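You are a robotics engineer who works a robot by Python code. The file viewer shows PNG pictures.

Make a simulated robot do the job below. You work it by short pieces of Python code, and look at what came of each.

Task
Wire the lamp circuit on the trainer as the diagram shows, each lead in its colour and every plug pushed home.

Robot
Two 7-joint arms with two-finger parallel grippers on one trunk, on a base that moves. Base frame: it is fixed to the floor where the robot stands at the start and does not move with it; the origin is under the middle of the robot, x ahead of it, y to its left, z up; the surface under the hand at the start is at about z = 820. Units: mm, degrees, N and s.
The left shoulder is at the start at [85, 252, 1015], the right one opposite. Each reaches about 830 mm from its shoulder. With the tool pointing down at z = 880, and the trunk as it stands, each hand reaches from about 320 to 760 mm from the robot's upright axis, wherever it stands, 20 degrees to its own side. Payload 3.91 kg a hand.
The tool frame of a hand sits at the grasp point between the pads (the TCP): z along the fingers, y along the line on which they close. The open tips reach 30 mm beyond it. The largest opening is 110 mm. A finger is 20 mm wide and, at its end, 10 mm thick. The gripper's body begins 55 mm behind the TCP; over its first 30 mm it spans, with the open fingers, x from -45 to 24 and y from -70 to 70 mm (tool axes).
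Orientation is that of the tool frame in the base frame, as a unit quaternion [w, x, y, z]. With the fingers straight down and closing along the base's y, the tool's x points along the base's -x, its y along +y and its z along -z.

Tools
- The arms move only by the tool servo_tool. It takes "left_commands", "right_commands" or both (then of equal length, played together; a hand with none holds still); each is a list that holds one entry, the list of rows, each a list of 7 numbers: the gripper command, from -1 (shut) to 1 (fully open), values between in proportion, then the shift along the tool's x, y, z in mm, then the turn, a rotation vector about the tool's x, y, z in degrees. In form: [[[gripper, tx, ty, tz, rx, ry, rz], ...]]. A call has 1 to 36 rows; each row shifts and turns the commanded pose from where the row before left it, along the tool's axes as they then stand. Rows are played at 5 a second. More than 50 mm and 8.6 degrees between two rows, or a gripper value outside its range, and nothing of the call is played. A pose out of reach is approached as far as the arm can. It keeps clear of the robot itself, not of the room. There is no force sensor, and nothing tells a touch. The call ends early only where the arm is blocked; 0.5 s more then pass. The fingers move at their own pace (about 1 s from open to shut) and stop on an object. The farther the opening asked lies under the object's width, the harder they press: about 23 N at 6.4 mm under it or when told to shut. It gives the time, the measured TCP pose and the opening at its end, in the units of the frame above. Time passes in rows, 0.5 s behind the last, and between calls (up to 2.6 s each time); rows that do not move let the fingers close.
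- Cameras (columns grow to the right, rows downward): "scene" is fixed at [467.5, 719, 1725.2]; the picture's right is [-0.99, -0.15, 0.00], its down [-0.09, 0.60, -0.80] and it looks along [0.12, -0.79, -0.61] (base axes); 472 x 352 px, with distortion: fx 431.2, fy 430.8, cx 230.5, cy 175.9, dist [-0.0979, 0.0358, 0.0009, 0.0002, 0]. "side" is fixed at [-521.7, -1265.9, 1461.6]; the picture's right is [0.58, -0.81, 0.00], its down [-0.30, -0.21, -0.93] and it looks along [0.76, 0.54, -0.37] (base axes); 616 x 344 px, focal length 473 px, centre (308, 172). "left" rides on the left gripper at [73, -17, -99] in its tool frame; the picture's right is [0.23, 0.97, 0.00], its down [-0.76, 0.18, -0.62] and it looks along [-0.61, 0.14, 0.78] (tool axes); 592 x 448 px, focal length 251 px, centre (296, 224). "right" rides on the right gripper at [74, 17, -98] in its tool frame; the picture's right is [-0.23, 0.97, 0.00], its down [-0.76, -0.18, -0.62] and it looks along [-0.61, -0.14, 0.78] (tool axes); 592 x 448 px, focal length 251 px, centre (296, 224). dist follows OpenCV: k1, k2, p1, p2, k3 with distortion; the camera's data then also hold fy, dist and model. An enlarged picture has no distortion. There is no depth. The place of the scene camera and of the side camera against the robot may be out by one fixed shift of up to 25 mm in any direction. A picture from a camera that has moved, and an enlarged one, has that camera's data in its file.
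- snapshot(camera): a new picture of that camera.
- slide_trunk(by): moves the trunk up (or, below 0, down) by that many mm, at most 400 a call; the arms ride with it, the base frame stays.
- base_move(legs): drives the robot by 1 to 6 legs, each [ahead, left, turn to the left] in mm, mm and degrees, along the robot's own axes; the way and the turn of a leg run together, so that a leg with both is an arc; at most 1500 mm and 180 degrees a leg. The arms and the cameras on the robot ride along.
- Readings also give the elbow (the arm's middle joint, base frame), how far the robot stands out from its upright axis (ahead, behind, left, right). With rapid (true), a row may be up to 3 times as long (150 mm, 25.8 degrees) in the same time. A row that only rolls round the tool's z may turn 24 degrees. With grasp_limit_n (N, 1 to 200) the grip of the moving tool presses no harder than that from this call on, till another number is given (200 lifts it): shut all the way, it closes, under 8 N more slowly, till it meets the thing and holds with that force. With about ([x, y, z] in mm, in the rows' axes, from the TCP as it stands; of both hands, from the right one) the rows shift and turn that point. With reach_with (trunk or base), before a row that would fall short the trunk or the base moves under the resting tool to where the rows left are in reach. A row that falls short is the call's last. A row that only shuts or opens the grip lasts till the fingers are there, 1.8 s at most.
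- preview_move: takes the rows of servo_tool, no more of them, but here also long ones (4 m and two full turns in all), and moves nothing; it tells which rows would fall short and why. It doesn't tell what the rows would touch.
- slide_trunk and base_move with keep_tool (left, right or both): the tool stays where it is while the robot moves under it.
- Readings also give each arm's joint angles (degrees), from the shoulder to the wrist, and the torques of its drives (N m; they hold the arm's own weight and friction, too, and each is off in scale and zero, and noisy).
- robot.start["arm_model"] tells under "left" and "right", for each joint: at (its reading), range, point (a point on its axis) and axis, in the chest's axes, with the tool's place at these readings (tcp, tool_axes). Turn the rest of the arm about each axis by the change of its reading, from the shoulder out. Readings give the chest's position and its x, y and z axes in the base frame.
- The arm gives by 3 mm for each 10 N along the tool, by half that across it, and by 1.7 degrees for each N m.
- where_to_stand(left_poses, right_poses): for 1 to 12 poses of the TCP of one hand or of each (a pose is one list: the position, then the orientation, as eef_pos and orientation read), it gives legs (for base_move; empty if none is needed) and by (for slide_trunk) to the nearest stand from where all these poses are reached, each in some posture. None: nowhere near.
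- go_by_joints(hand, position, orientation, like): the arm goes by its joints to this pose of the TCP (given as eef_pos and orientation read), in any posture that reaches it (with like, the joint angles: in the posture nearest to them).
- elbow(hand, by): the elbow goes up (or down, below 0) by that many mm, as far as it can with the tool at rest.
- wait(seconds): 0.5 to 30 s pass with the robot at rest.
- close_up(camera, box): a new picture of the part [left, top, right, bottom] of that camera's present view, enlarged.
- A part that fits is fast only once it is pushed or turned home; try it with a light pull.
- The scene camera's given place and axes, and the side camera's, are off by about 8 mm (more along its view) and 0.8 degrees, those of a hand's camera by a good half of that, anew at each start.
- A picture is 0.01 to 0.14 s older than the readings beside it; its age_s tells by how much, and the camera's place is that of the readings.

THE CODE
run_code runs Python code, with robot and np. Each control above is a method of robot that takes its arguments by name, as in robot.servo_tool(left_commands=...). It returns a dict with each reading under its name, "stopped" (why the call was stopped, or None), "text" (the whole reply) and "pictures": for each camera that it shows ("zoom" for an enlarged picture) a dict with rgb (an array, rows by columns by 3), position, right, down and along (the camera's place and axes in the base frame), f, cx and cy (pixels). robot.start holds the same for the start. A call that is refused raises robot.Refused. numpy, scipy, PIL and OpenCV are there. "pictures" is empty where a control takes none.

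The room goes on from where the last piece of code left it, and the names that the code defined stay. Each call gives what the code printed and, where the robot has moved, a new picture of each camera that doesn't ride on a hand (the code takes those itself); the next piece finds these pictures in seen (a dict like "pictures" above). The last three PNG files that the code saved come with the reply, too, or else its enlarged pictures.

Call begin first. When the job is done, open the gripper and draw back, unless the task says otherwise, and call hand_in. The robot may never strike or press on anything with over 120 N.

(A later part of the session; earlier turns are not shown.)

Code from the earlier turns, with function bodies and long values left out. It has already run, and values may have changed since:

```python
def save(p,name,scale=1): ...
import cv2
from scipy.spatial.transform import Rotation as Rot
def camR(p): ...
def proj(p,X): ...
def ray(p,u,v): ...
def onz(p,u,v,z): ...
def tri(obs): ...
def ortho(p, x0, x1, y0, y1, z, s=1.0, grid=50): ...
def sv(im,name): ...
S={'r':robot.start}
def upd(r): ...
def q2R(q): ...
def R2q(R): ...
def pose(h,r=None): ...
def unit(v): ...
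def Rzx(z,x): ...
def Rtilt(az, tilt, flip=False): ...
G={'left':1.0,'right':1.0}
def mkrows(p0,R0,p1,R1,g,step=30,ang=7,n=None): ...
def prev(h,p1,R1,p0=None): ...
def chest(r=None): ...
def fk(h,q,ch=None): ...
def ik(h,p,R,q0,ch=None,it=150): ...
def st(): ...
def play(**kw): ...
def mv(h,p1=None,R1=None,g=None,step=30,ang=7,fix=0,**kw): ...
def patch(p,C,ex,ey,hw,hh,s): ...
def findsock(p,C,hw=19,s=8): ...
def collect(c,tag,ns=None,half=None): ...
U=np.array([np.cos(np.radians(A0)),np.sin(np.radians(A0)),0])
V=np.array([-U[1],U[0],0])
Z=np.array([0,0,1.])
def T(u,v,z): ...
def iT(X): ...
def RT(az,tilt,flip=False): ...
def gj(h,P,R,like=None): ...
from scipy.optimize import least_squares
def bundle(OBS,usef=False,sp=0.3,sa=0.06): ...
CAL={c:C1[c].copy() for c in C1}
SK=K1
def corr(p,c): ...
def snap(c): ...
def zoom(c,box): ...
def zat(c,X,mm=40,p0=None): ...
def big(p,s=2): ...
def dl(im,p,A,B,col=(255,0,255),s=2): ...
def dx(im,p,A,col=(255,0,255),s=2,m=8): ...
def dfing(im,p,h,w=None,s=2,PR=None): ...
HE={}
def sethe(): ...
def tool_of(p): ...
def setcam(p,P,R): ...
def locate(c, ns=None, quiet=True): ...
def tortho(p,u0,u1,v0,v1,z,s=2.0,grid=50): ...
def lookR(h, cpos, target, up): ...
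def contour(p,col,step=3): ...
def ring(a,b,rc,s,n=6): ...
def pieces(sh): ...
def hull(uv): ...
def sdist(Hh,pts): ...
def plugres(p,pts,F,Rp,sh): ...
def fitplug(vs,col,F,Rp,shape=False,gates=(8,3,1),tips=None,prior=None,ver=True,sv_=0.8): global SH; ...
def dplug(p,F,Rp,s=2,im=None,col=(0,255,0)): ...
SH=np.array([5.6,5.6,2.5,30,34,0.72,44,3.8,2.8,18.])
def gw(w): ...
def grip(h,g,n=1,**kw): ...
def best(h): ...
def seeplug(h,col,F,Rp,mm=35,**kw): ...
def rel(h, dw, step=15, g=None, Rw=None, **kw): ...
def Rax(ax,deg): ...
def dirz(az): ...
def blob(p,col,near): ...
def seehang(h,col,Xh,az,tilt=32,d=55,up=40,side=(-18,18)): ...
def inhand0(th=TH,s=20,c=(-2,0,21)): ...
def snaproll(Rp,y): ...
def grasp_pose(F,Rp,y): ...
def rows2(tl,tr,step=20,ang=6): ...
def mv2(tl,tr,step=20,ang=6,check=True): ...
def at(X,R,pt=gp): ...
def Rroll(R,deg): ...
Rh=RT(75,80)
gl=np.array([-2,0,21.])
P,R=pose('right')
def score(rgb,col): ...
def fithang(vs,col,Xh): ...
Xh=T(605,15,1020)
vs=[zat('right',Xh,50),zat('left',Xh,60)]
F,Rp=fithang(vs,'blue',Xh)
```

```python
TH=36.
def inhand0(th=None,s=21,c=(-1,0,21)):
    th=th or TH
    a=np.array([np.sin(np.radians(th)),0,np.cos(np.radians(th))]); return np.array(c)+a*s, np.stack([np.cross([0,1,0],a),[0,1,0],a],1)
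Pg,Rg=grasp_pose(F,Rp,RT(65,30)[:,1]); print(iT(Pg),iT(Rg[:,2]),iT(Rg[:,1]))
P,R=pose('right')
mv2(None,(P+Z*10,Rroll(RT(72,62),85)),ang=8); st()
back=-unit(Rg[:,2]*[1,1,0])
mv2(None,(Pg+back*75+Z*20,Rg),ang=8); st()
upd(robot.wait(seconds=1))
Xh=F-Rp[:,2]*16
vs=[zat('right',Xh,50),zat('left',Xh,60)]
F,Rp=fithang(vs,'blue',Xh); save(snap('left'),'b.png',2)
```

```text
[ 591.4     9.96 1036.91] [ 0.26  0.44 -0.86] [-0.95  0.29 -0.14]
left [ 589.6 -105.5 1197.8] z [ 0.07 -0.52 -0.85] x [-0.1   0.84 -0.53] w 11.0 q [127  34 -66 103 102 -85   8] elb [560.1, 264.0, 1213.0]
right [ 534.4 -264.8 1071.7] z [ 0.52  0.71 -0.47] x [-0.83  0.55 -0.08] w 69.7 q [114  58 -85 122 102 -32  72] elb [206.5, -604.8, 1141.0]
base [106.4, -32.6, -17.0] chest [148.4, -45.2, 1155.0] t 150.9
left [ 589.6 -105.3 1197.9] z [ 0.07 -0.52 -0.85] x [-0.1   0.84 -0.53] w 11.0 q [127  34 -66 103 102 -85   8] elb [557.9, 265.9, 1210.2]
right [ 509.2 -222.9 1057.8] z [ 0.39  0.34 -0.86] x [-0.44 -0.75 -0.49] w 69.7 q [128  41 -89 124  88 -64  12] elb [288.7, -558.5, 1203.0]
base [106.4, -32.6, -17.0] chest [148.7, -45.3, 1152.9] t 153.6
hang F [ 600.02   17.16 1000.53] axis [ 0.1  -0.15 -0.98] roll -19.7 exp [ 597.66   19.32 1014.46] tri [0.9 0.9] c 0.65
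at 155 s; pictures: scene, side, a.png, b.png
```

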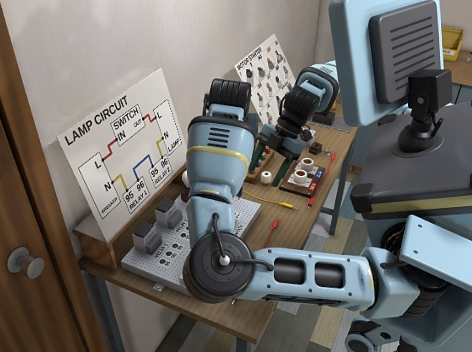

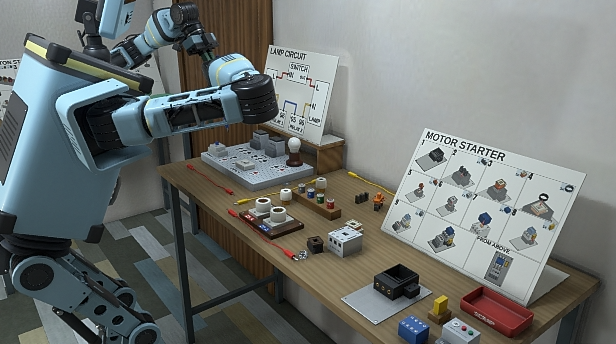

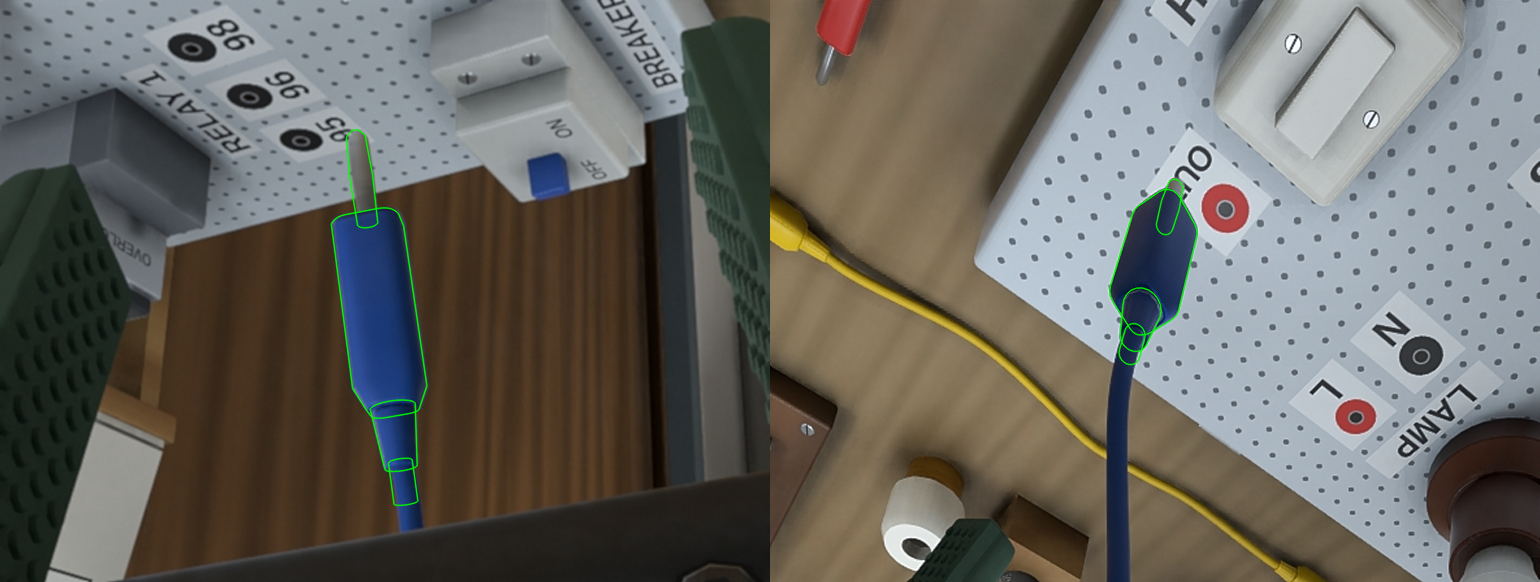

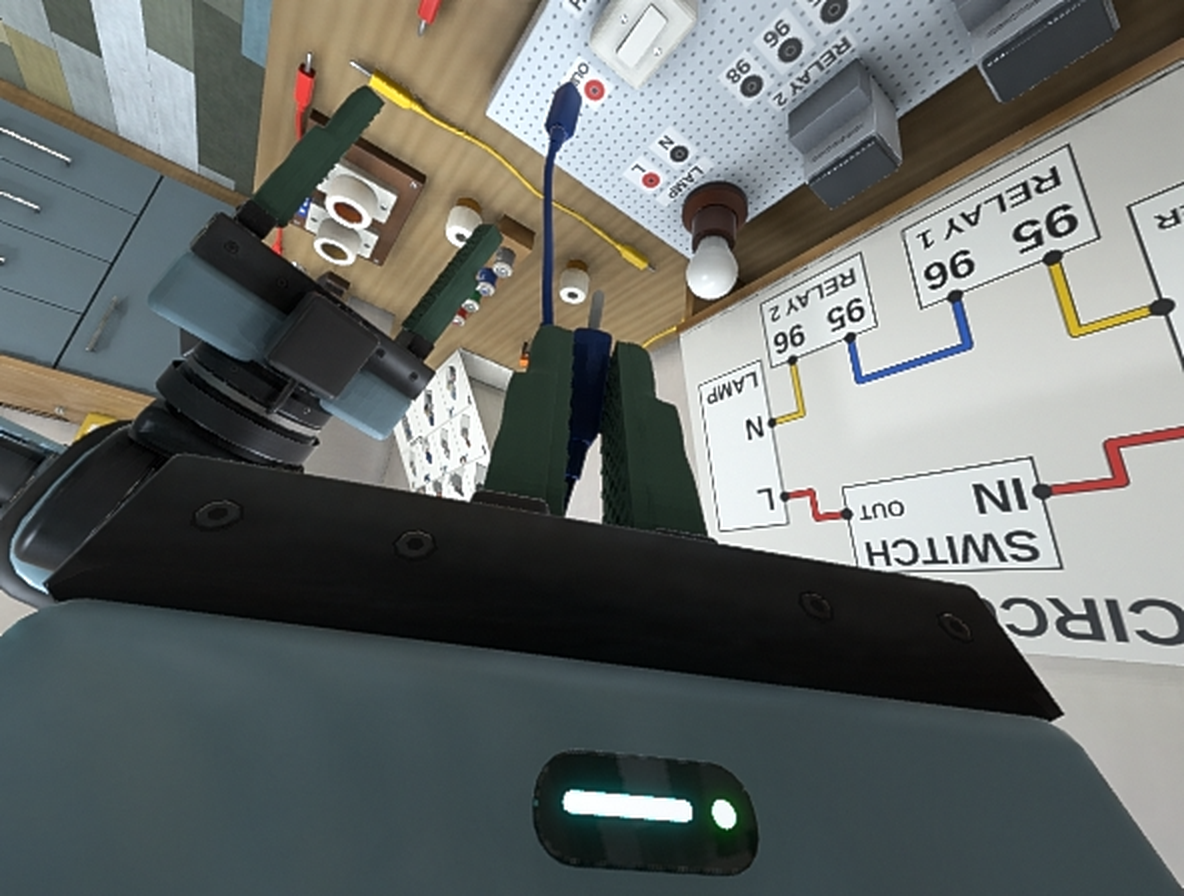

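```python
def takehang(h,col,F,Rp,other=True):
    o='left' if h=='right' else 'right'
    Pg,Rg=grasp_pose(F,Rp,pose(h)[1][:,1]); back=-unit(Rg[:,2]*[1,1,0]); G[h]=gw(44)
    mv2(*((None,(Pg+back*30+Z*4,Rg)) if h=='right' else ((Pg+back*30+Z*4,Rg),None)),step=15)
    P,R=best(h); rel(h,Pg+back*5-P,step=8)
    for it in range(2):
        Xh=F-Rp[:,2]*13; vs=[zat(h,Xh,38)]+([zat(o,Xh,50)] if other else [])
        F2,R2=fitplug(vs,col,F,Rp,gates=(5,2,1)); P,R=tool_of(vs[0]); Ft=R.T@(F2+vs[0]['off']-P)
        print('F in tool',Ft,R.T@R2[:,2],'want',inhand0()[0],'moved',iT(F2-F))
        d=Ft-inhand0()[0]
        if np.linalg.norm(d)>15: sv(np.hstack([dplug(v,F2,R2,1.3) for v in vs]),'a.png'); raise RuntimeError('far')
        F,Rp=F2,R2
        if np.linalg.norm(d)<2: break
        rel(h,R@d,step=5)
    sv(np.hstack([dplug(v,F2,R2,1.3) for v in vs]),'a.png')
    grip(h,-1); print('width',S['r'][h+'_gripper_width'])
    Xh=F-Rp[:,2]*8; vs=[zat(h,Xh,38)]+([zat(o,Xh,50)] if other else [])
    F2,R2=fitplug(vs,col,F,Rp,gates=(4,2,1)); P,R=tool_of(vs[0]); IH[h]=(R.T@(F2+vs[0]['off']-P),R.T@R2)
    print('held',IH[h][0],IH[h][1][:,2],np.degrees(np.arcsin(IH[h][1][0,2])))
    sv(np.hstack([dplug(v,F2,R2,1.3) for v in vs]),'b.png')
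IH={'left':(np.array([4.5,-0.8,37.7]),inhand0(31.5)[1])}
takehang('right','blue',F,Rp)
```

```text
fit n [203, 92] med [0.083, 0.145] off [[0.6, 0.2, 0.7], [-0.6, -0.2, -0.7]]
F in tool [ 5.51 -3.57 40.06] [ 0.58 -0.01  0.81] want [11.34  0.   37.99] moved [-0.14 -0.   -0.13]
fit n [201, 87] med [0.091, 0.127] off [[1.5, 0.1, 0.6], [-1.5, -0.1, -0.6]]
F in tool [10.46  0.64 38.14] [ 0.58 -0.01  0.81] want [11.34  0.   37.99] moved [ 0.93 -0.01 -0.52]
width 11.1
fit n [74, 27] med [0.088, 0.096] off [[1.3, -0.3, 0.3], [-1.3, 0.3, -0.3]]
held [10.99 -0.98 37.53] [ 0.59 -0.01  0.81] 35.95703593855463
at 159 s; pictures: scene, side, a.png, b.png
```

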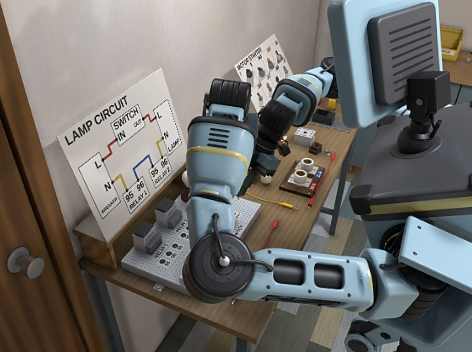

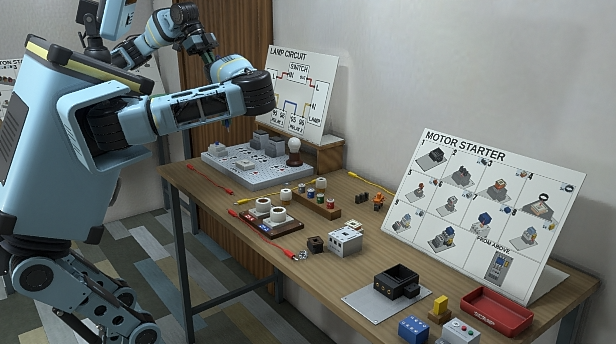

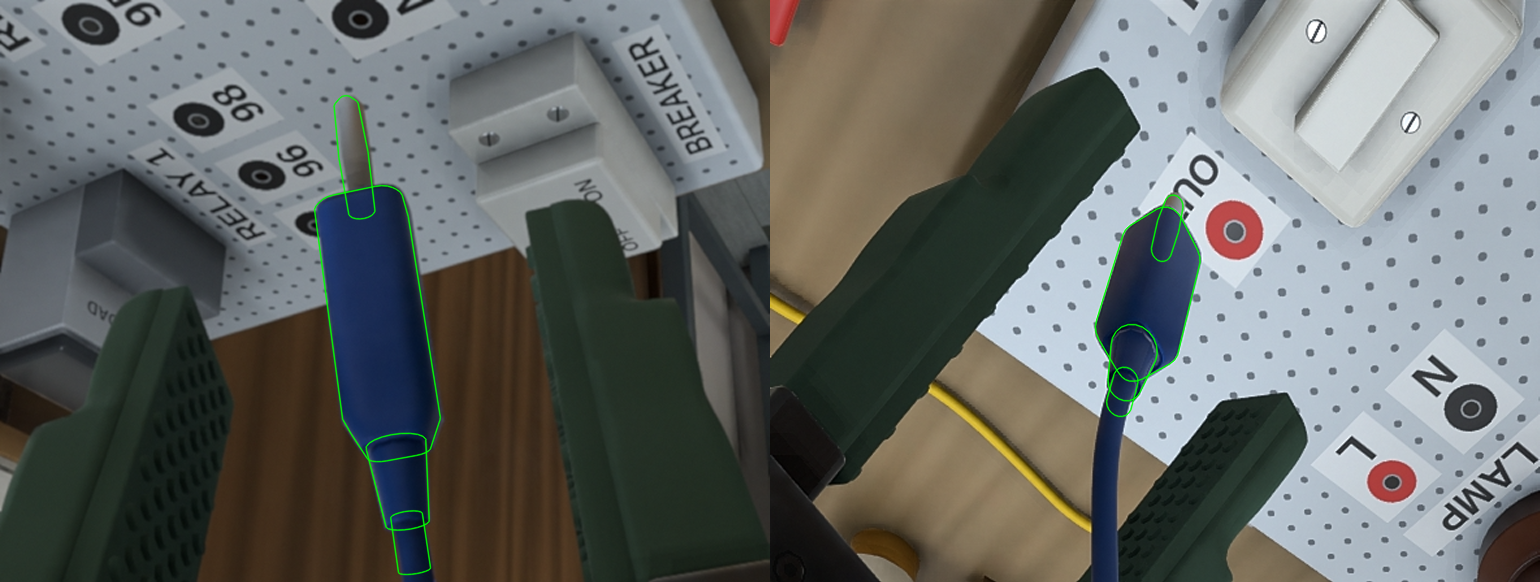

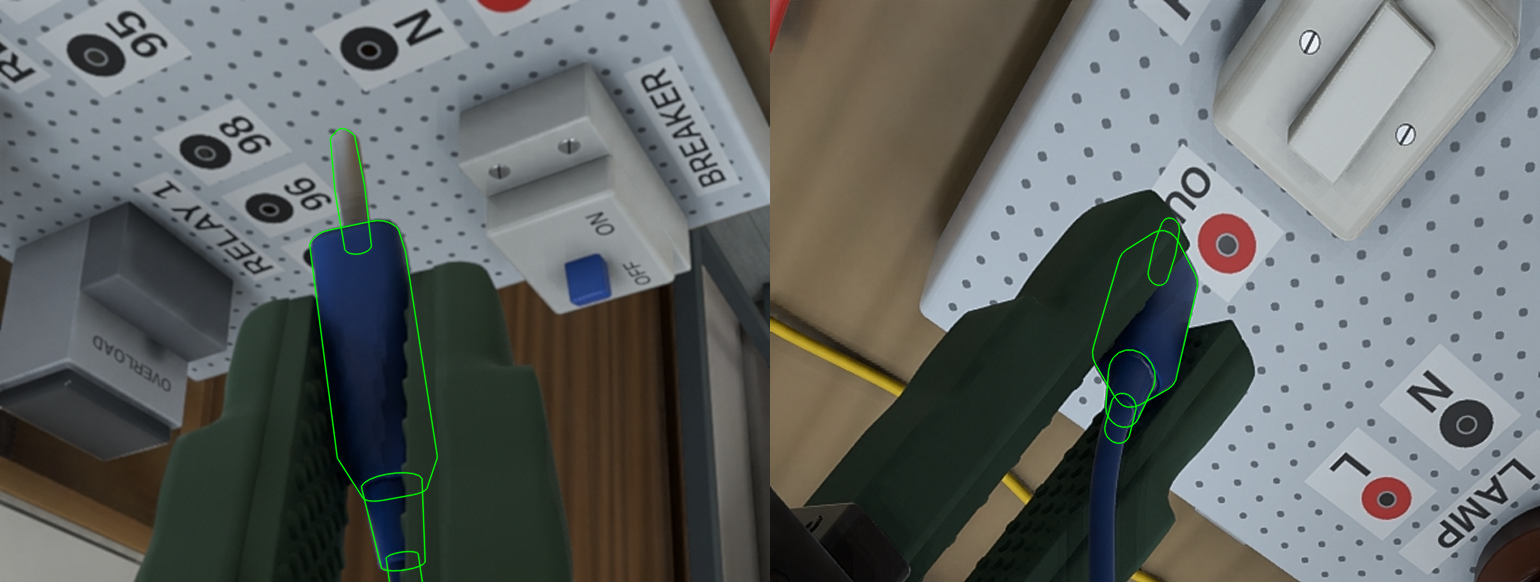

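```python
def plugpose(h,Ftip,az):
    # tool pose with the held plug upright, its tip at Ftip, hand leaning from heading az
    Ft,Rt=IH[h]; a=Rt[:,2]; y=unit(np.array([0,1.,0])-a*a[1]); Mt=np.stack([np.cross(y,a),y,a],1)
    yw=RT(az,0)[:,1]; Mw=np.stack([np.cross(yw,-Z),yw,-Z],1); R=Mw@Mt.T
    return np.asarray(Ftip,float)-R@(Ft+a*SH[9]),R
mv2(plugpose('left',T(610,120,1060),-50),None)
mv2(plugpose('left',T(640,120,950),-40),plugpose('right',T(640,10,950),40)); st()
BOX={'board':(600,850,-128,240,819,850),'r1lo':(782,802,136,182,850,884),'r1':(802,845,136,182,850,925),'r2lo':(783,803,26,72,850,884),'r2':(803,846,26,72,850,925),
'brk':(630,672,145,228,850,876),'brk2':(630,672,163,210,850,890),'lever':(645,657,182,194,890,902),'sw':(630,680,-32,28,850,874),'lamp':(782,842,-106,-46,850,966),'shelf':(838,980,-155,250,915,935),'diag':(845,980,-150,250,935,1250)}
def dbox(im,p,b,s=2,col=(255,0,255)):
    for a in(0,1):
        for c in(0,1):
            dl(im,p,T(b[0],b[2+a],b[4+c]),T(b[1],b[2+a],b[4+c]),col,s); dl(im,p,T(b[a],b[2],b[4+c]),T(b[a],b[3],b[4+c]),col,s); dl(im,p,T(b[a],b[2+c],b[4]),T(b[a],b[2+c],b[5]),col,s)
def showbox(p,nm):
    im=big(p)
    for b in BOX.values(): dbox(im,p,b)
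    sv(im,nm)
showbox(snap('left'),'a.png'); showbox(snap('right'),'b.png'); showbox(zat('side',T(720,60,880),120),'c.png')
```

```text
left [ 638.5  -68.6 1003.9] z [ 0.28 -0.44 -0.85] x [-0.45  0.72 -0.52] w 10.9 q [109  45 -78 116  72 -71  32] elb [547.8, 317.3, 1119.8]
right [ 598.5 -194.2 1006.3] z [ 0.54  0.23 -0.81] x [-0.75 -0.3  -0.59] w 11.1 q [121  28 -93 112  66 -62  52] elb [345.7, -506.0, 1171.3]
base [106.4, -32.6, -17.0] chest [146.2, -45.3, 1154.1] t 161.7
at 162 s; pictures: scene, side, a.png, b.png, c.png
```

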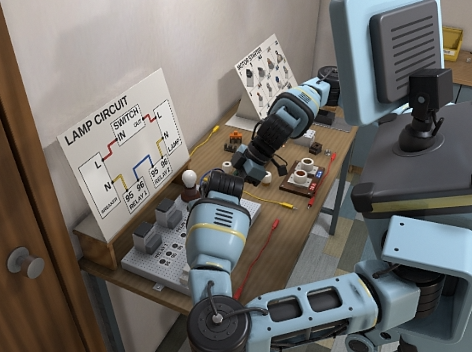

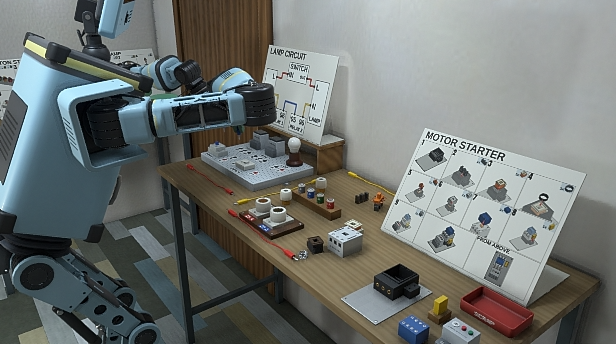

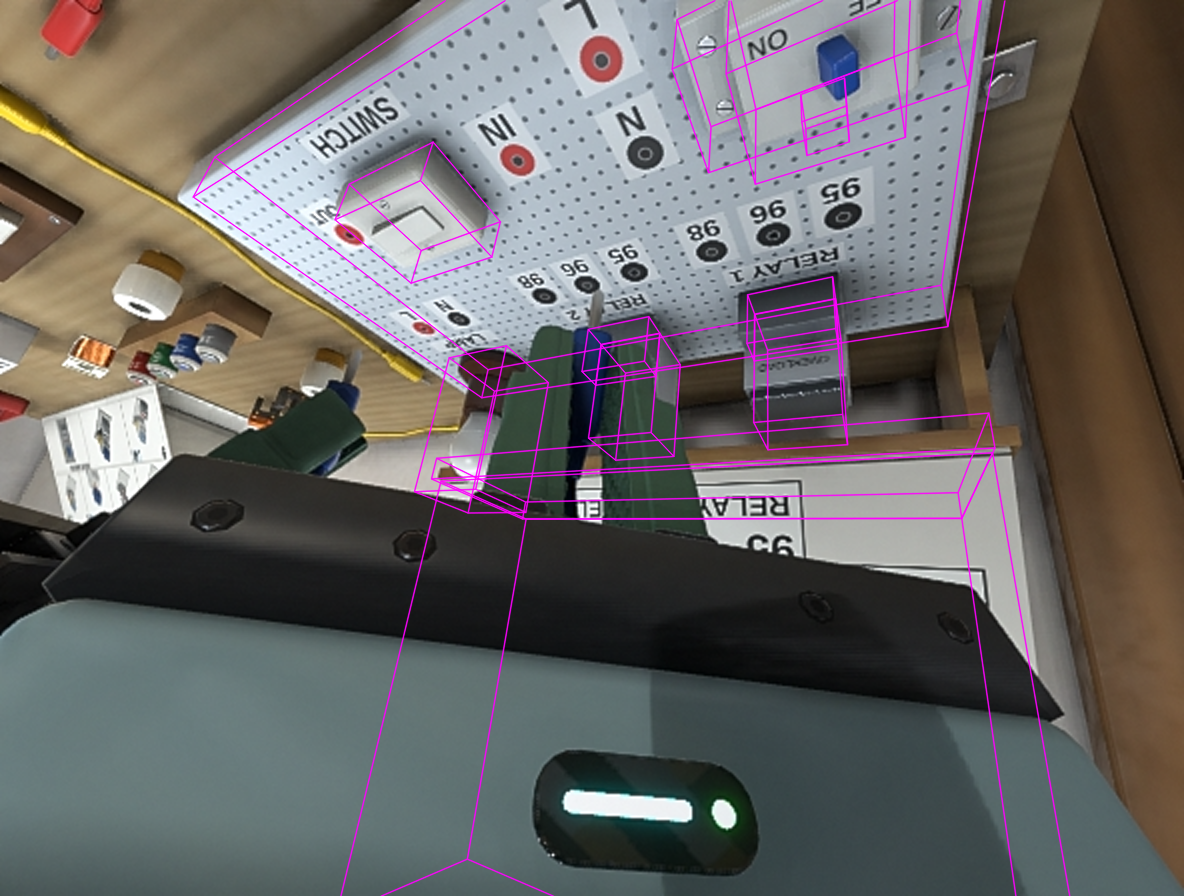

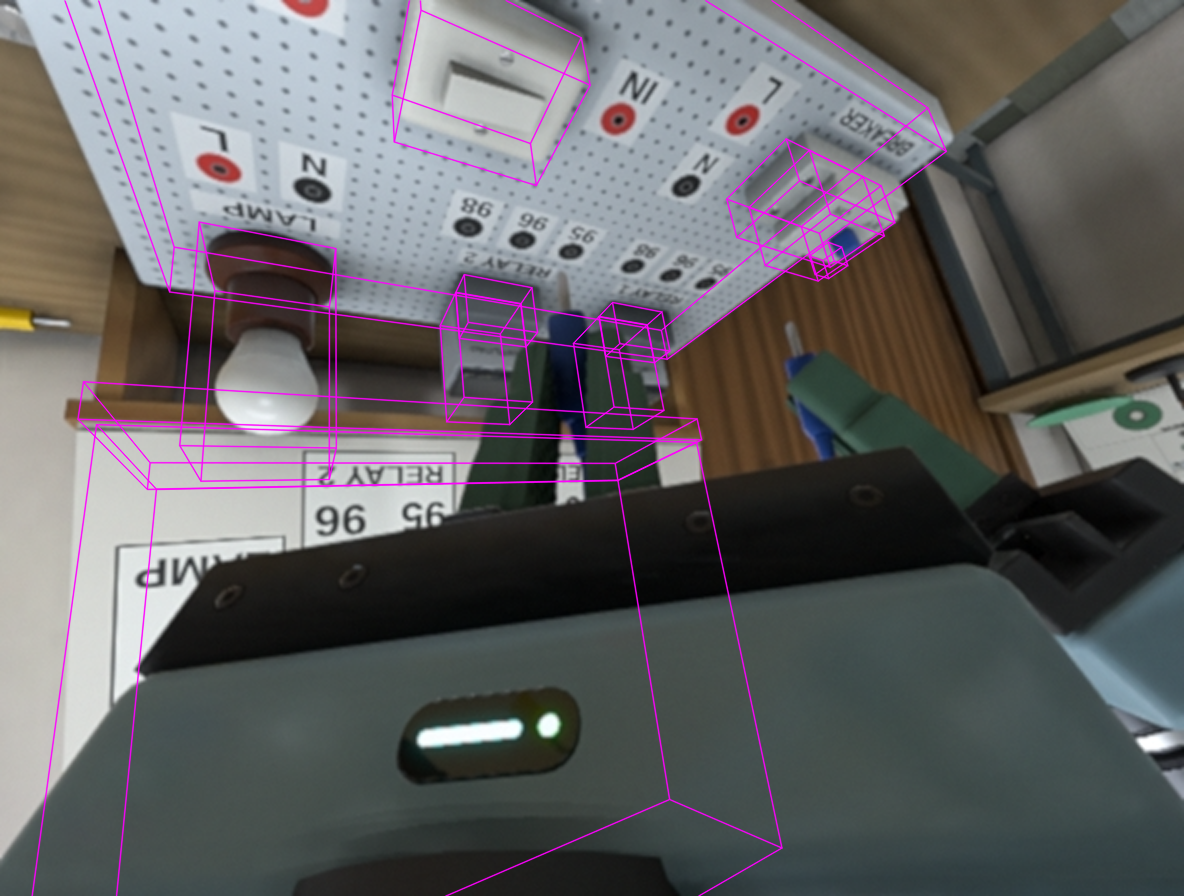

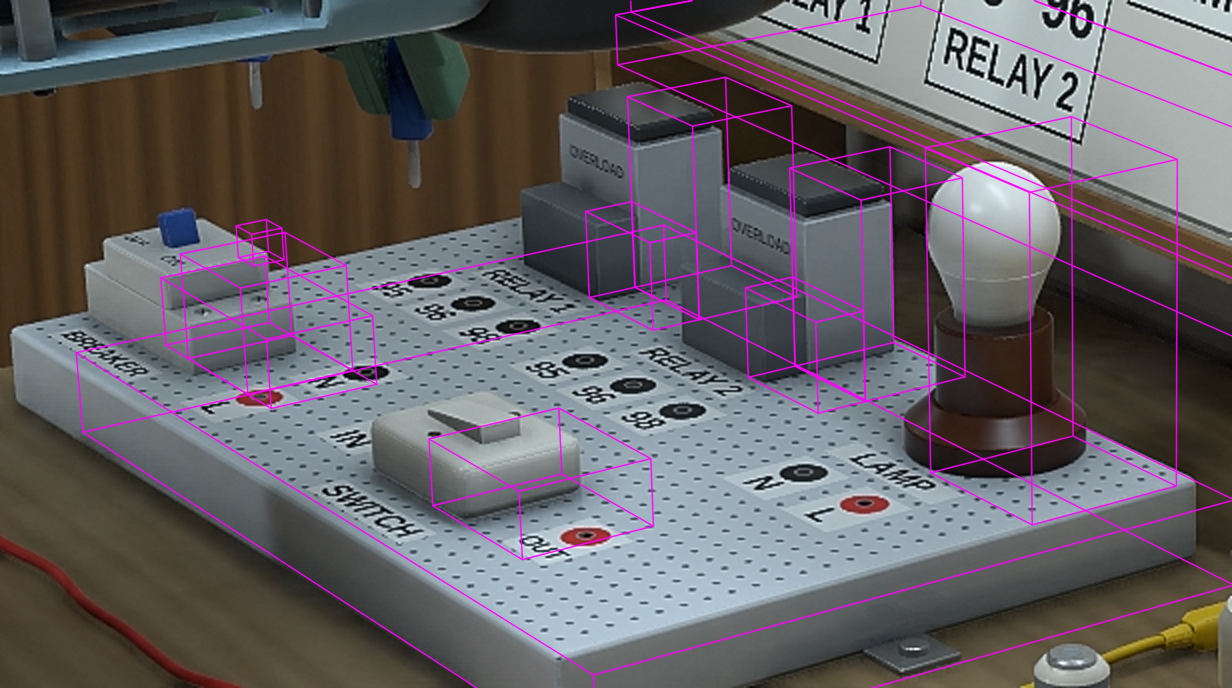

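```python
BOX.update({'board':(595,852,-132,250,819,850),'r1lo':(780,802,132,185,850,884),'r1':(800,845,132,185,850,925),'r2lo':(781,803,22,75,850,884),'r2':(801,846,22,75,850,925),
'brk':(621,667,146,234,850,876),'brk2':(621,667,166,214,850,891),'lever':(637,651,186,204,890,903),'sw':(628,680,-32,28,850,878),'shelf':(850,980,-160,280,900,925),'diag':(862,980,-160,280,925,1250)})
zs=zat('side',T(720,60,880),120)
cl={'R1_95':(430,281),'R1_96':(473,303),'R1_98':(518,328),'R2_95':(585,360),'R2_96':(632,385),'R2_98':(682,411),'LN':(803,472),'LL':(864,504),'OUT':(585,537),'BL':(260,398),'BN':(367,373)}
def rs(x):
    p=dict(zs); R=camR(zs); p['position']=zs['position']+R.T@x[:3]; p['right'],p['down'],p['along']=Rot.from_rotvec(np.radians(x[3:6])).as_matrix()@R
    return np.r_[(proj(p,[SK[n] for n in cl])[0]-np.array(list(cl.values()))/2).ravel()/0.4,x[:3]/15,x[3:]/0.8]
s=least_squares(rs,np.zeros(6)); print(s.x,np.abs(s.fun[:-6]).max()*.4); CAL['side']=np.r_[s.x,0]
from scipy.ndimage import map_coordinates
def edgepts(p,col,F,Rp,rng=0.7):
    a=cv2.GaussianBlur(np.asarray(p['rgb']).astype(np.float32),(0,0),0.7); sc=score(p['rgb'],col); H,W=sc.shape
    grn=(a[...,1]>a[...,0]*1.12+2)&(a[...,1]>a[...,2]*1.03)
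    pcs=pieces(SH); hs=[hull(proj(p,F+pc@Rp.T)[0]) for pc in pcs]; k=p['f']/proj(p,F)[1][0]; out=[]
    for i in(0,1,3):
        Hh=hs[i]; c=Hh.mean(0); P_=[];N_=[]
        A=Hh;B=np.roll(Hh,-1,0);L=np.linalg.norm(B-A,axis=1);cs=np.r_[0,np.cumsum(L)]
        s_=np.arange(0,cs[-1],max(2,0.5*k)); j=np.searchsorted(cs,s_,'right')-1
        P_=A[j]+(B[j]-A[j])*((s_-cs[j])/L[j])[:,None]; E=(B[j]-A[j])/L[j][:,None]; N_=np.stack([E[:,1],-E[:,0]],1); N_*=np.sign(((P_-c)*N_).sum(1))[:,None]
        ok=np.all([sdist(hs[m],P_)>0.6*k for m in range(4) if m!=i],0)&(P_[:,0]>10)&(P_[:,0]<W-10)&(P_[:,1]>10)&(P_[:,1]<H-10)
        P_,N_=P_[ok],N_[ok]
        if not len(P_): continue
        t=np.arange(-rng*k-1,rng*k+1.01,0.25); Q=P_[:,None]+t[None,:,None]*N_[:,None]-0.5
        pr_=np.stack([map_coordinates(a[...,ch],[Q[...,1],Q[...,0]],order=1,mode='nearest') for ch in range(3)],-1)
        g=np.linalg.norm(np.gradient(pr_,axis=1),axis=2)*4; m=g.argmax(1); gm=g.max(1)
        I=np.clip((P_-N_*(rng*k+1.5)).astype(int),0,[W-1,H-1]); O=np.clip((P_+N_*(rng*k+1.5)).astype(int),0,[W-1,H-1])
        ok=(m>1)&(m<len(t)-2)&(gm>5)&~grn[I[:,1],I[:,0]]
        ok&=(sc[I[:,1],I[:,0]]>0)&(sc[O[:,1],O[:,0]]<0)&~grn[O[:,1],O[:,0]] if i<3 else (sc[I[:,1],I[:,0]]<0)
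        if ok.any(): out.append((i,(P_+t[m][:,None]*N_)[ok]))
    return out
def refine(vs,col,F,Rp,prior=None,sv_=0.8,rngs=(0.9,0.6,0.45),ver=True):
    nv=len(vs); off=np.array([v.get('off',np.zeros(3)) for v in vs]); pcs=pieces(SH)
    sig=np.array([0.05 if nv==1 else (0.08 if p.get('nloc',0)>=3 else (sv_ if p['cam'] in HE else 4)) for p in vs])
    for rng in rngs:
        E=[edgepts(p,col,F+off[i],Rp,rng) for i,p in enumerate(vs)]
        def get(x): return F+x[:3],Rp@Rot.from_rotvec(x[3:6]/30).as_matrix(),off+x[6:].reshape(nv,3)
        def res(x,raw=False):
            F_,R_,of=get(x); o=[np.zeros(1)]
            for i,p in enumerate(vs):
                k=p['f']/proj(p,F_)[1][0]
                for j,pts in E[i]: o.append(sdist(hull(proj(p,F_+of[i]+pcs[j]@R_.T)[0]),pts)/k)
            o=np.concatenate(o)
            if raw: return o
            c0=0.12; o=np.sign(o)*c0*np.sqrt(np.log1p((o/c0)**2))
            return np.concatenate([o,(of/sig[:,None]).ravel()*0.25,x*0.03]+([prior(F_,R_)] if prior else []))
        s=least_squares(res,np.zeros(6+3*nv),max_nfev=25); rr=res(s.x,True); F,Rp,off=get(s.x)
    for i,p in enumerate(vs): p['off']=off[i]
    if ver: print('refine n',[[(j,len(q)) for j,q in e] for e in E],'med',round(float(np.median(np.abs(rr))),3),'off',off.round(2).tolist())
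    return F,Rp
def zloc(L,X,mm=35):
    z=zat(L['cam'],X,mm,L); 
    for k in('position','right','down','along','nloc'): z[k]=L[k]
    return z
def stereo(h,col,Ls,nm=None):
    o='left' if h=='right' else 'right'
    P,R=tool_of(Ls[h]); F,Rp=P+R@IH[h][0],R@IH[h][1]
    vs=[zloc(Ls[h],F-Rp[:,2]*8),zloc(Ls[o],F-Rp[:,2]*8)]
    pri=lambda F_,R_:np.r_[(R.T@R_[:,2])[1]*20,(R.T@R_[:,0])[1]*10]
    F,Rp=fitplug(vs,col,F,Rp,gates=(4,1.5),prior=pri,ver=False); F,Rp=refine(vs,col,F,Rp,prior=pri)
    IH[h]=(R.T@(F+vs[0]['off']-P),R.T@Rp); print(h,'F',IH[h][0],'axis',IH[h][1][:,2],round(np.degrees(np.arcsin(IH[h][1][0,2])),2),'tip',IH[h][0]+IH[h][1][:,2]*SH[9])
    if nm: sv(np.hstack([dplug(v,F,Rp,1.3) for v in vs]),nm)
mv2(plugpose('left',T(690,120,920),-40),plugpose('right',T(690,25,920),40))
Ls={h:locate(h,quiet=False) for h in('left','right')}
stereo('left','blue',Ls,'a.png'); stereo('right','blue',Ls,'b.png')
```

```text
[ 7.07  9.65  7.28  0.09 -0.33 -0.19] 0.7711424675470937
loc left ['BN', 'IN', 'LL', 'LN', 'R1_95', 'R1_96', 'R1_98', 'R2_95', 'R2_96', 'R2_98'] [ 0.64 -0.5   0.39 -0.09 -0.02  0.07] 0.005582552989794358
loc right ['BL', 'BN', 'IN', 'LL', 'LN', 'R1_95', 'R1_96', 'R1_98', 'R2_95', 'R2_96', 'R2_98'] [-1.17 -0.33 -0.36 -0.   -0.12 -0.07] 0.011242925934014585
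refine n [[(0, 34), (1, 14), (3, 49)], [(0, 53), (1, 22), (3, 50)]] med 0.057 off [[0.0, -0.01, 0.0], [0.0, 0.01, -0.0]]
left F [ 4.7  -0.68 37.16] axis [0.52 0.01 0.85] 31.58 tip [14.02 -0.45 52.32]
refine n [[(0, 50), (1, 13), (3, 50)], [(0, 39), (1, 5), (3, 57)]] med 0.065 off [[0.0, -0.0, 0.01], [-0.0, 0.0, -0.01]]
right F [11.31 -0.57 36.53] axis [ 0.57 -0.    0.82] 35.1 tip [21.55 -0.62 51.1 ]
at 163 s; pictures: scene, side, a.png, b.png
```

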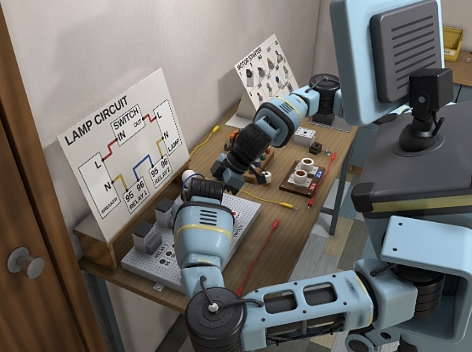

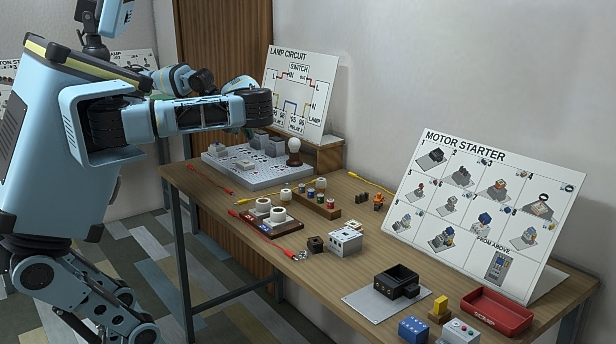

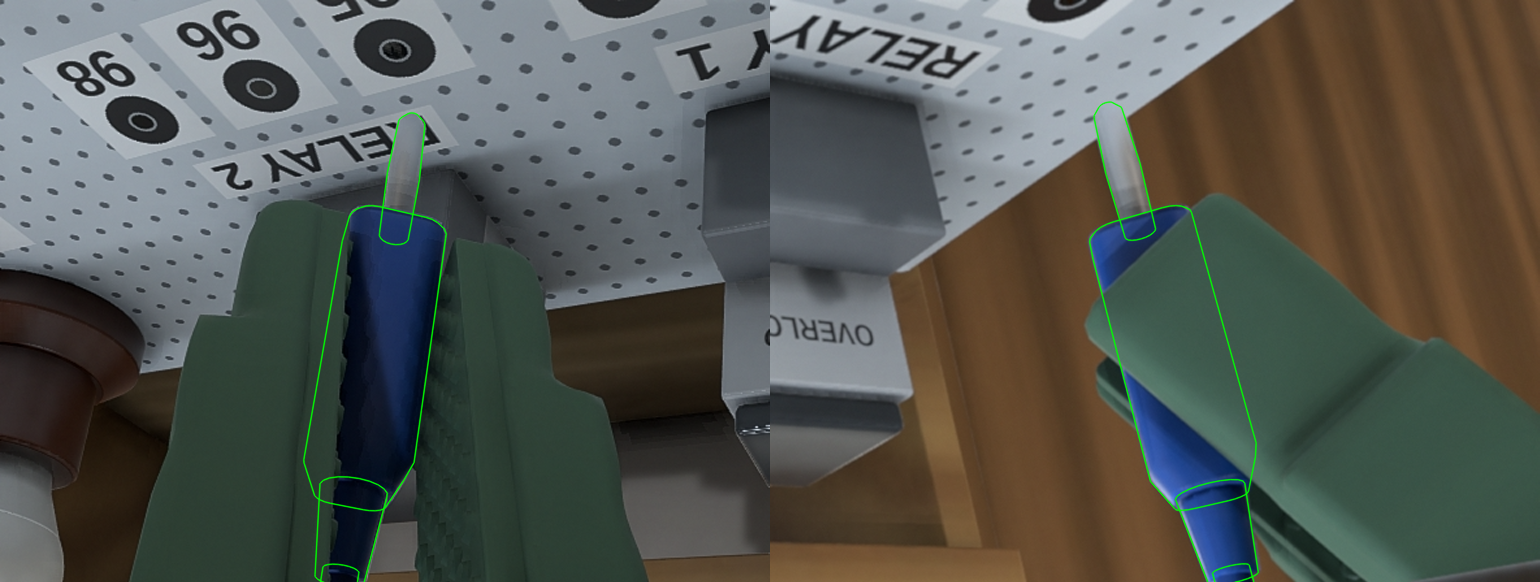

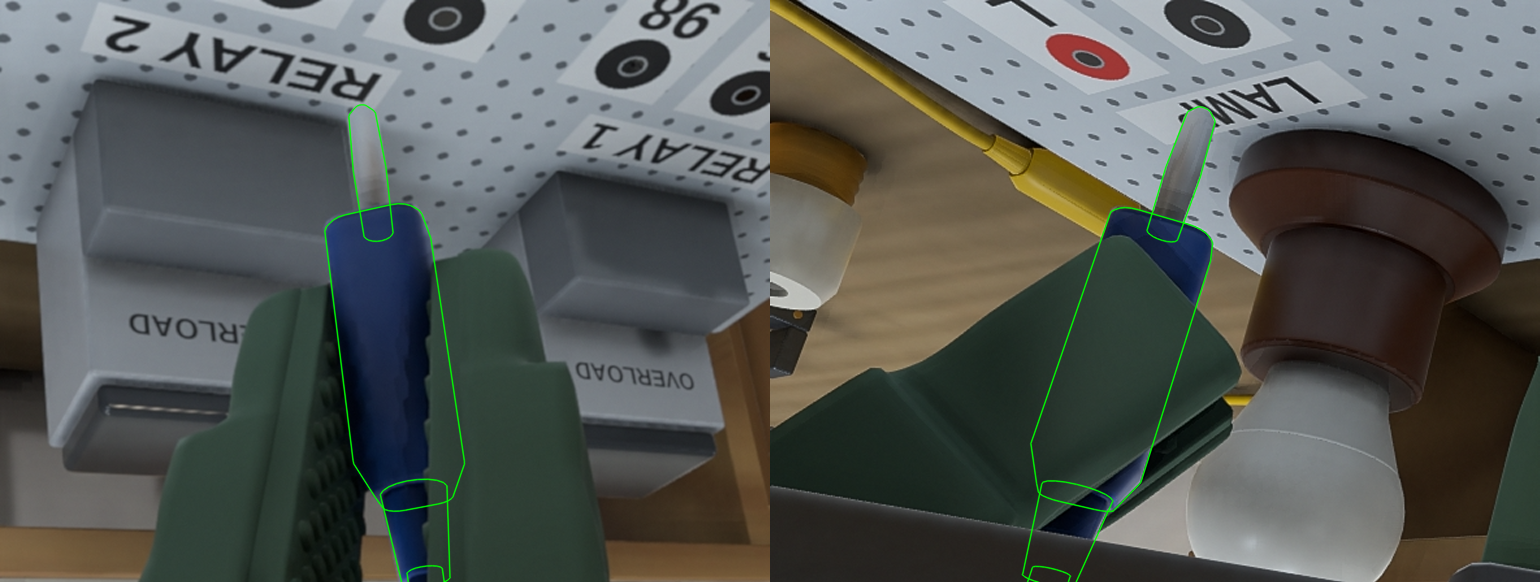

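```python
def bpts(x0,x1,y0,y1,z0,z1,s=8):
    g=[np.linspace(a,b,max(2,int(np.ceil((b-a)/s))+1)) for a,b in((x0,x1),(y0,y1),(z0,z1))]
    X=np.stack(np.meshgrid(*g,indexing='ij'),-1).reshape(-1,3)
    return X[(np.isclose(X,[x0,y0,z0])|np.isclose(X,[x1,y1,z1])).any(1)]
def handpts(h,w=12):
    yc=-17 if h=='left' else 17; o={}
    o['fing']=np.vstack([np.vstack([bpts(-10,10,w/2,w/2+10.5,5,30,4),bpts(-10,10,w/2,w/2+17,-40,5,6),bpts(-13,13,w/2-5,w/2+22,-55,-40)])*[1,sg,1] for sg in(1,-1)])
    o['body']=np.vstack([bpts(-24,24,-70,70,-104,-55),bpts(-45,-24,-25,25,-95,-57)])
    c=bpts(-13,13,-16,16,-14,14,6)@Rot.from_euler('y',-40,degrees=True).as_matrix().T+[84,yc,-112]
    o['cam']=np.vstack([c,bpts(30,80,min(0,yc)-5,max(0,yc)+5,-135,-115)])
    t=np.linspace(0,2*np.pi,24,endpoint=False)
    o['wrist']=np.vstack([np.stack([r*np.cos(t),r*np.sin(t),np.full(24,z)],1) for z,r in((-110,36),(-130,36),(-150,42),(-160,52),(-190,56),(-220,52),(-230,35))])
    return o
def boxd(Xt,b):
    lo=np.array(b[0::2]);hi=np.array(b[1::2]); d=np.maximum(lo-Xt,Xt-hi)
    return (np.linalg.norm(np.maximum(d,0),axis=1)+np.minimum(d.max(1),0)).min()
TM=np.array([U,V,Z])
def clear(h,P,R,w=12,lim=25,skip=()):
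    out=[]
    for k,X in handpts(h,w).items():
        Xt=(P+X@R.T)@TM.T
        for n,b in BOX.items():
            if n in skip: continue
            d=boxd(Xt,b)
            if d<lim: out.append((k,n,round(float(d))))
    return out
from scipy.spatial import cKDTree
def hh(tl,tr,w=12):
    A=tl[0]+np.vstack(list(handpts('left',w).values()))@tl[1].T; B=tr[0]+np.vstack(list(handpts('right',w).values()))@tr[1].T
    return round(float(cKDTree(A).query(B)[0].min()))
BOX['table']=(432,975,-1100,300,780,819)
tr=plugpose('right',T(700,30,910),40)
for az in(-15,-30,-45):
    tl=plugpose('left',SK['R1_96']-Z*18,az); print(az,clear('left',*tl),hh(tl,tr),ik('left',*tl,S['r']['left_joint angles'])[0].round(0))
for az in(15,30,45):
    t2=plugpose('right',SK['R2_95']-Z*18,az); q=ik('right',*t2,S['r']['right_joint angles']); print(az,clear('right',*t2),q[0].round(0),q[1])
def tipof(h,L):
    P,R=tool_of(L); return P+R@(IH[h][0]+IH[h][1][:,2]*SH[9]),R@IH[h][1][:,2]
def align(h,n,hz,tol=0.35,it=5,rot=True):
    for i in range(it):
        L=locate(h); tp,ax=tipof(h,L); e=SK[n]+Z*hz-tp; tilt=np.degrees(np.arccos(-ax[2]))
        print(' tip err',iT(e),'tilt',round(tilt,2),'n',L['nloc'],round(L['rms'],3))
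        if (np.linalg.norm(e[:2])<tol and abs(e[2])<1.2 and tilt<1.0) or i==it-1: break
        P,R=tool_of(L); Rw=Rot.from_rotvec(np.cross(ax,-Z)).as_matrix() if (rot and tilt>0.6) else np.eye(3)
        rel(h,e+(tp-P)-Rw@(tp-P),step=8,Rw=Rw)
    return L,e
mv2(plugpose('left',SK['R1_96']+Z*65,-30),tr)
mv2(plugpose('left',SK['R1_96']+Z*15,-30),None,step=12)
L,e=align('left','R1_96',10,tol=0.8)
L,e=align('left','R1_96',2.5)
def look(h,n,nm='a.png',mm=30):
    o='left' if h=='right' else 'right'; ims=[]
    for c in(h,o):
        z=zat(c,SK[n]+Z*12,mm); ims.append(big(z,1.3))
    sv(np.hstack(ims),nm)
look('left','R1_96')
```

```text
-15 [('fing', 'board', 3)] 47 [ 88.  34. -67.  95.  48. -72.  41.]
-30 [('fing', 'board', 3), ('fing', 'r1lo', 23)] 61 [ 86.  36. -64.  92.  57. -68.  20.]
-45 [('fing', 'board', 3), ('fing', 'r1lo', 21), ('body', 'lever', 24)] 79 [ 86.  36. -61.  87.  67. -67.  -2.]
15 [('fing', 'board', 6), ('fing', 'r2lo', 22)] [ 93.   1. -75.  73.  35. -75.  55.] 2.1457920056692358e-13
30 [('fing', 'board', 6), ('fing', 'r2lo', 20)] [ 92.   5. -73.  75.  42. -68.  38.] 4.2915840113384717e-13
45 [('fing', 'board', 6), ('fing', 'r2lo', 19)] [ 91.   7. -70.  73.  52. -64.  17.] 2.9123585721775947e-13
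code41:42: RuntimeWarning: invalid value encountered in arccos
  L=locate(h); tp,ax=tipof(h,L); e=SK[n]+Z*hz-tp; tilt=np.degrees(np.arccos(-ax[2]))
 tip err [ 0.11  0.13 -5.61] tilt nan n 10 0.013
 tip err [-0.05 -0.18  0.01] tilt nan n 10 0.014
 tip err [ 0.85  0.43 -0.18] tilt nan n 10 0.013
 tip err [-0.06 -0.2   0.01] tilt 0.68 n 10 0.013
 tip err [-0.06 -0.2  -7.49] tilt 0.68 n 10 0.014
 tip err [-0.03 -0.18  0.91] tilt 0.63 n 9 0.011
at 168 s; pictures: scene, side, a.png
```

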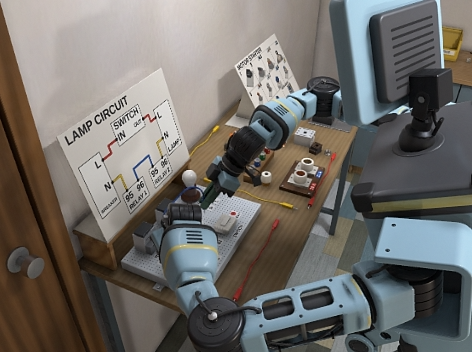

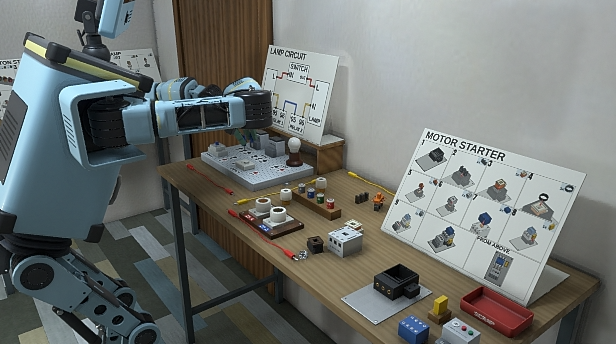

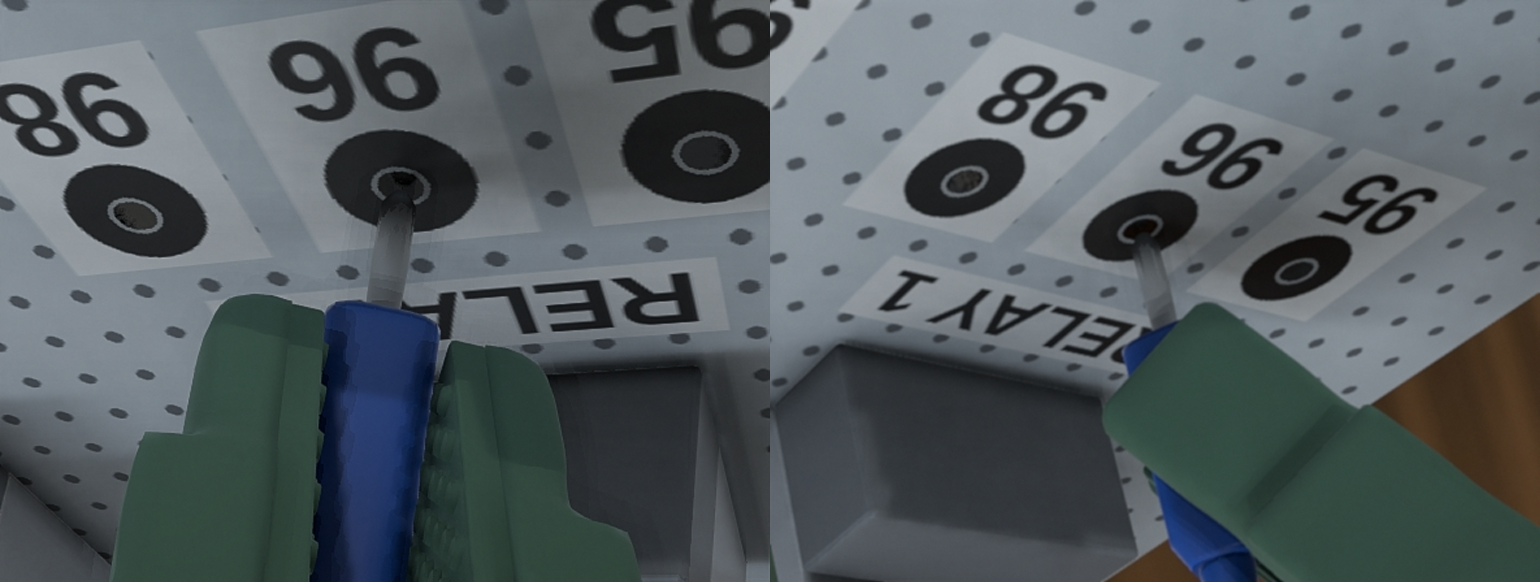

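```python
def tipof(h,L):
    P,R=tool_of(L); return P+R@(IH[h][0]+IH[h][1][:,2]*SH[9]),unit(R@IH[h][1][:,2])
def state(h,n,col):
    L=locate(h); tp,ax=tipof(h,L); P,R=tool_of(L)
    print(' hand says tip at',iT(tp-SK[n]),'axis',iT(ax),'n',L['nloc'],'tq',S['r'][h+'_joint torques'][:4]); return L,tp-SK[n]
L,d=state('left','R1_96','blue')
for dz in(6,6):
    rel('left',-Z*dz-np.r_[d[:2],0]*0.7,step=3); L,d=state('left','R1_96','blue')
look('left','R1_96')
```

```text
hand says tip at [0.03 0.18 1.59] axis [ 0. -0. -1.] n 9 tq [18.29, 1.02, 7.56, 1.21]
 hand says tip at [ 0.09  0.06 -3.79] axis [-0. -0. -1.] n 9 tq [18.99, 1.43, 7.87, 0.78]
 hand says tip at [ 0.03  0.07 -6.53] axis [ 0. -0. -1.] n 9 tq [15.47, 1.94, 6.37, 1.5]
at 170 s; pictures: scene, side, a.png
```

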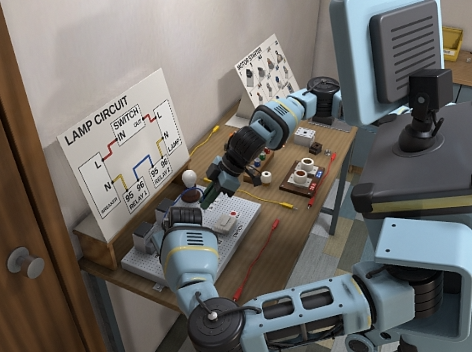

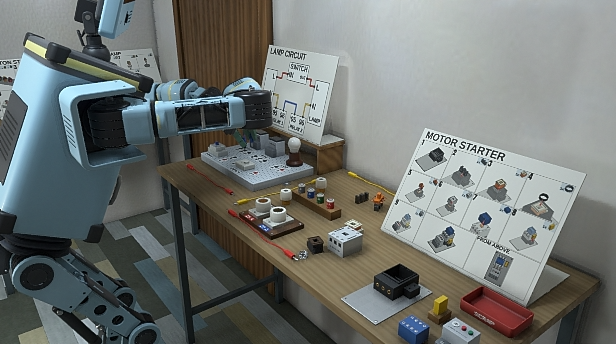

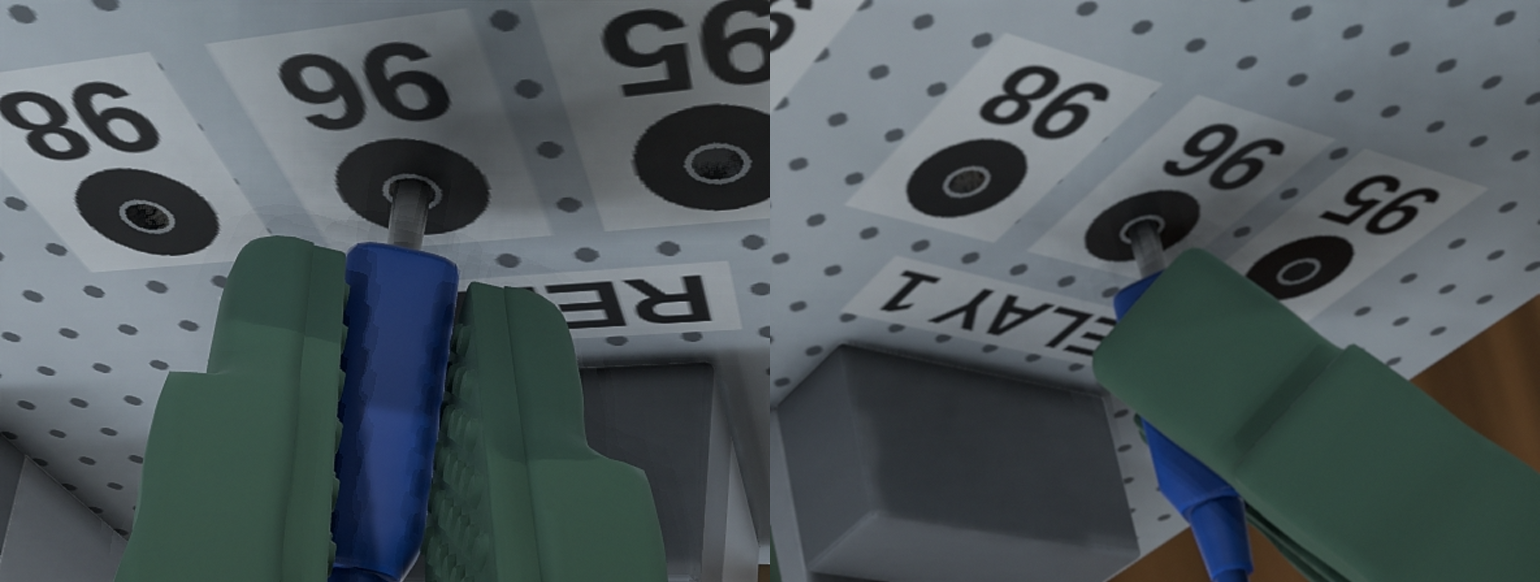

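```python
def gap(L,n,col,g0,Rp=None,ver=False):
    # height of the plug's front face over the board, plug assumed upright in socket n
    z=zloc(L,SK[n]+Z*(g0+10),32); best_=None
    if Rp is None: Rp=tool_of(L)[1]@IH[L['cam']][1]
    Rp=Rzx(-Z,Rp[:,0]); c=contour(z,col,2)
    gs=np.arange(g0-4,g0+7,0.1); pc=pieces(SH)[0]; cost=[]
    k=z['f']/proj(z,SK[n])[1][0]
    for g in gs:
        Hh=hull(proj(z,SK[n]+Z*g+pc@Rp.T)[0]); cost.append(np.sum(np.minimum(np.abs(sdist(Hh,c))/k,0.5)))
    return gs[int(np.argmin(cost))],z,Rp
def pstep(h,n,col,dz,d):
    rel(h,-Z*dz-np.r_[d[:2],0]*0.5,step=3); L,d=state(h,n,col); g,z,Rp=gap(L,n,col,d[2]+SH[9]); print('   gap by hand',round(d[2]+SH[9],2),'seen',round(g,2)); return L,d,g
g,z,Rp=gap(L,'R1_96','blue',d[2]+SH[9]); print(g,d[2]+SH[9])
for dz in(5,4):
    L,d,g=pstep('left','R1_96','blue',dz,d)
look('left','R1_96')
```

```text
11.071004703324853 11.271004703324866
 hand says tip at [  0.04   0.05 -11.3 ] axis [ 0. -0. -1.] n 8 tq [15.32, 0.65, 5.86, 0.78]
   gap by hand 6.5 seen 6.1
 hand says tip at [  0.02   0.06 -12.82] axis [ 0.01 -0.   -1.  ] n 8 tq [13.45, 1.17, 4.46, 0.73]
   gap by hand 4.98 seen 4.38
at 171 s; pictures: scene, side, a.png
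```

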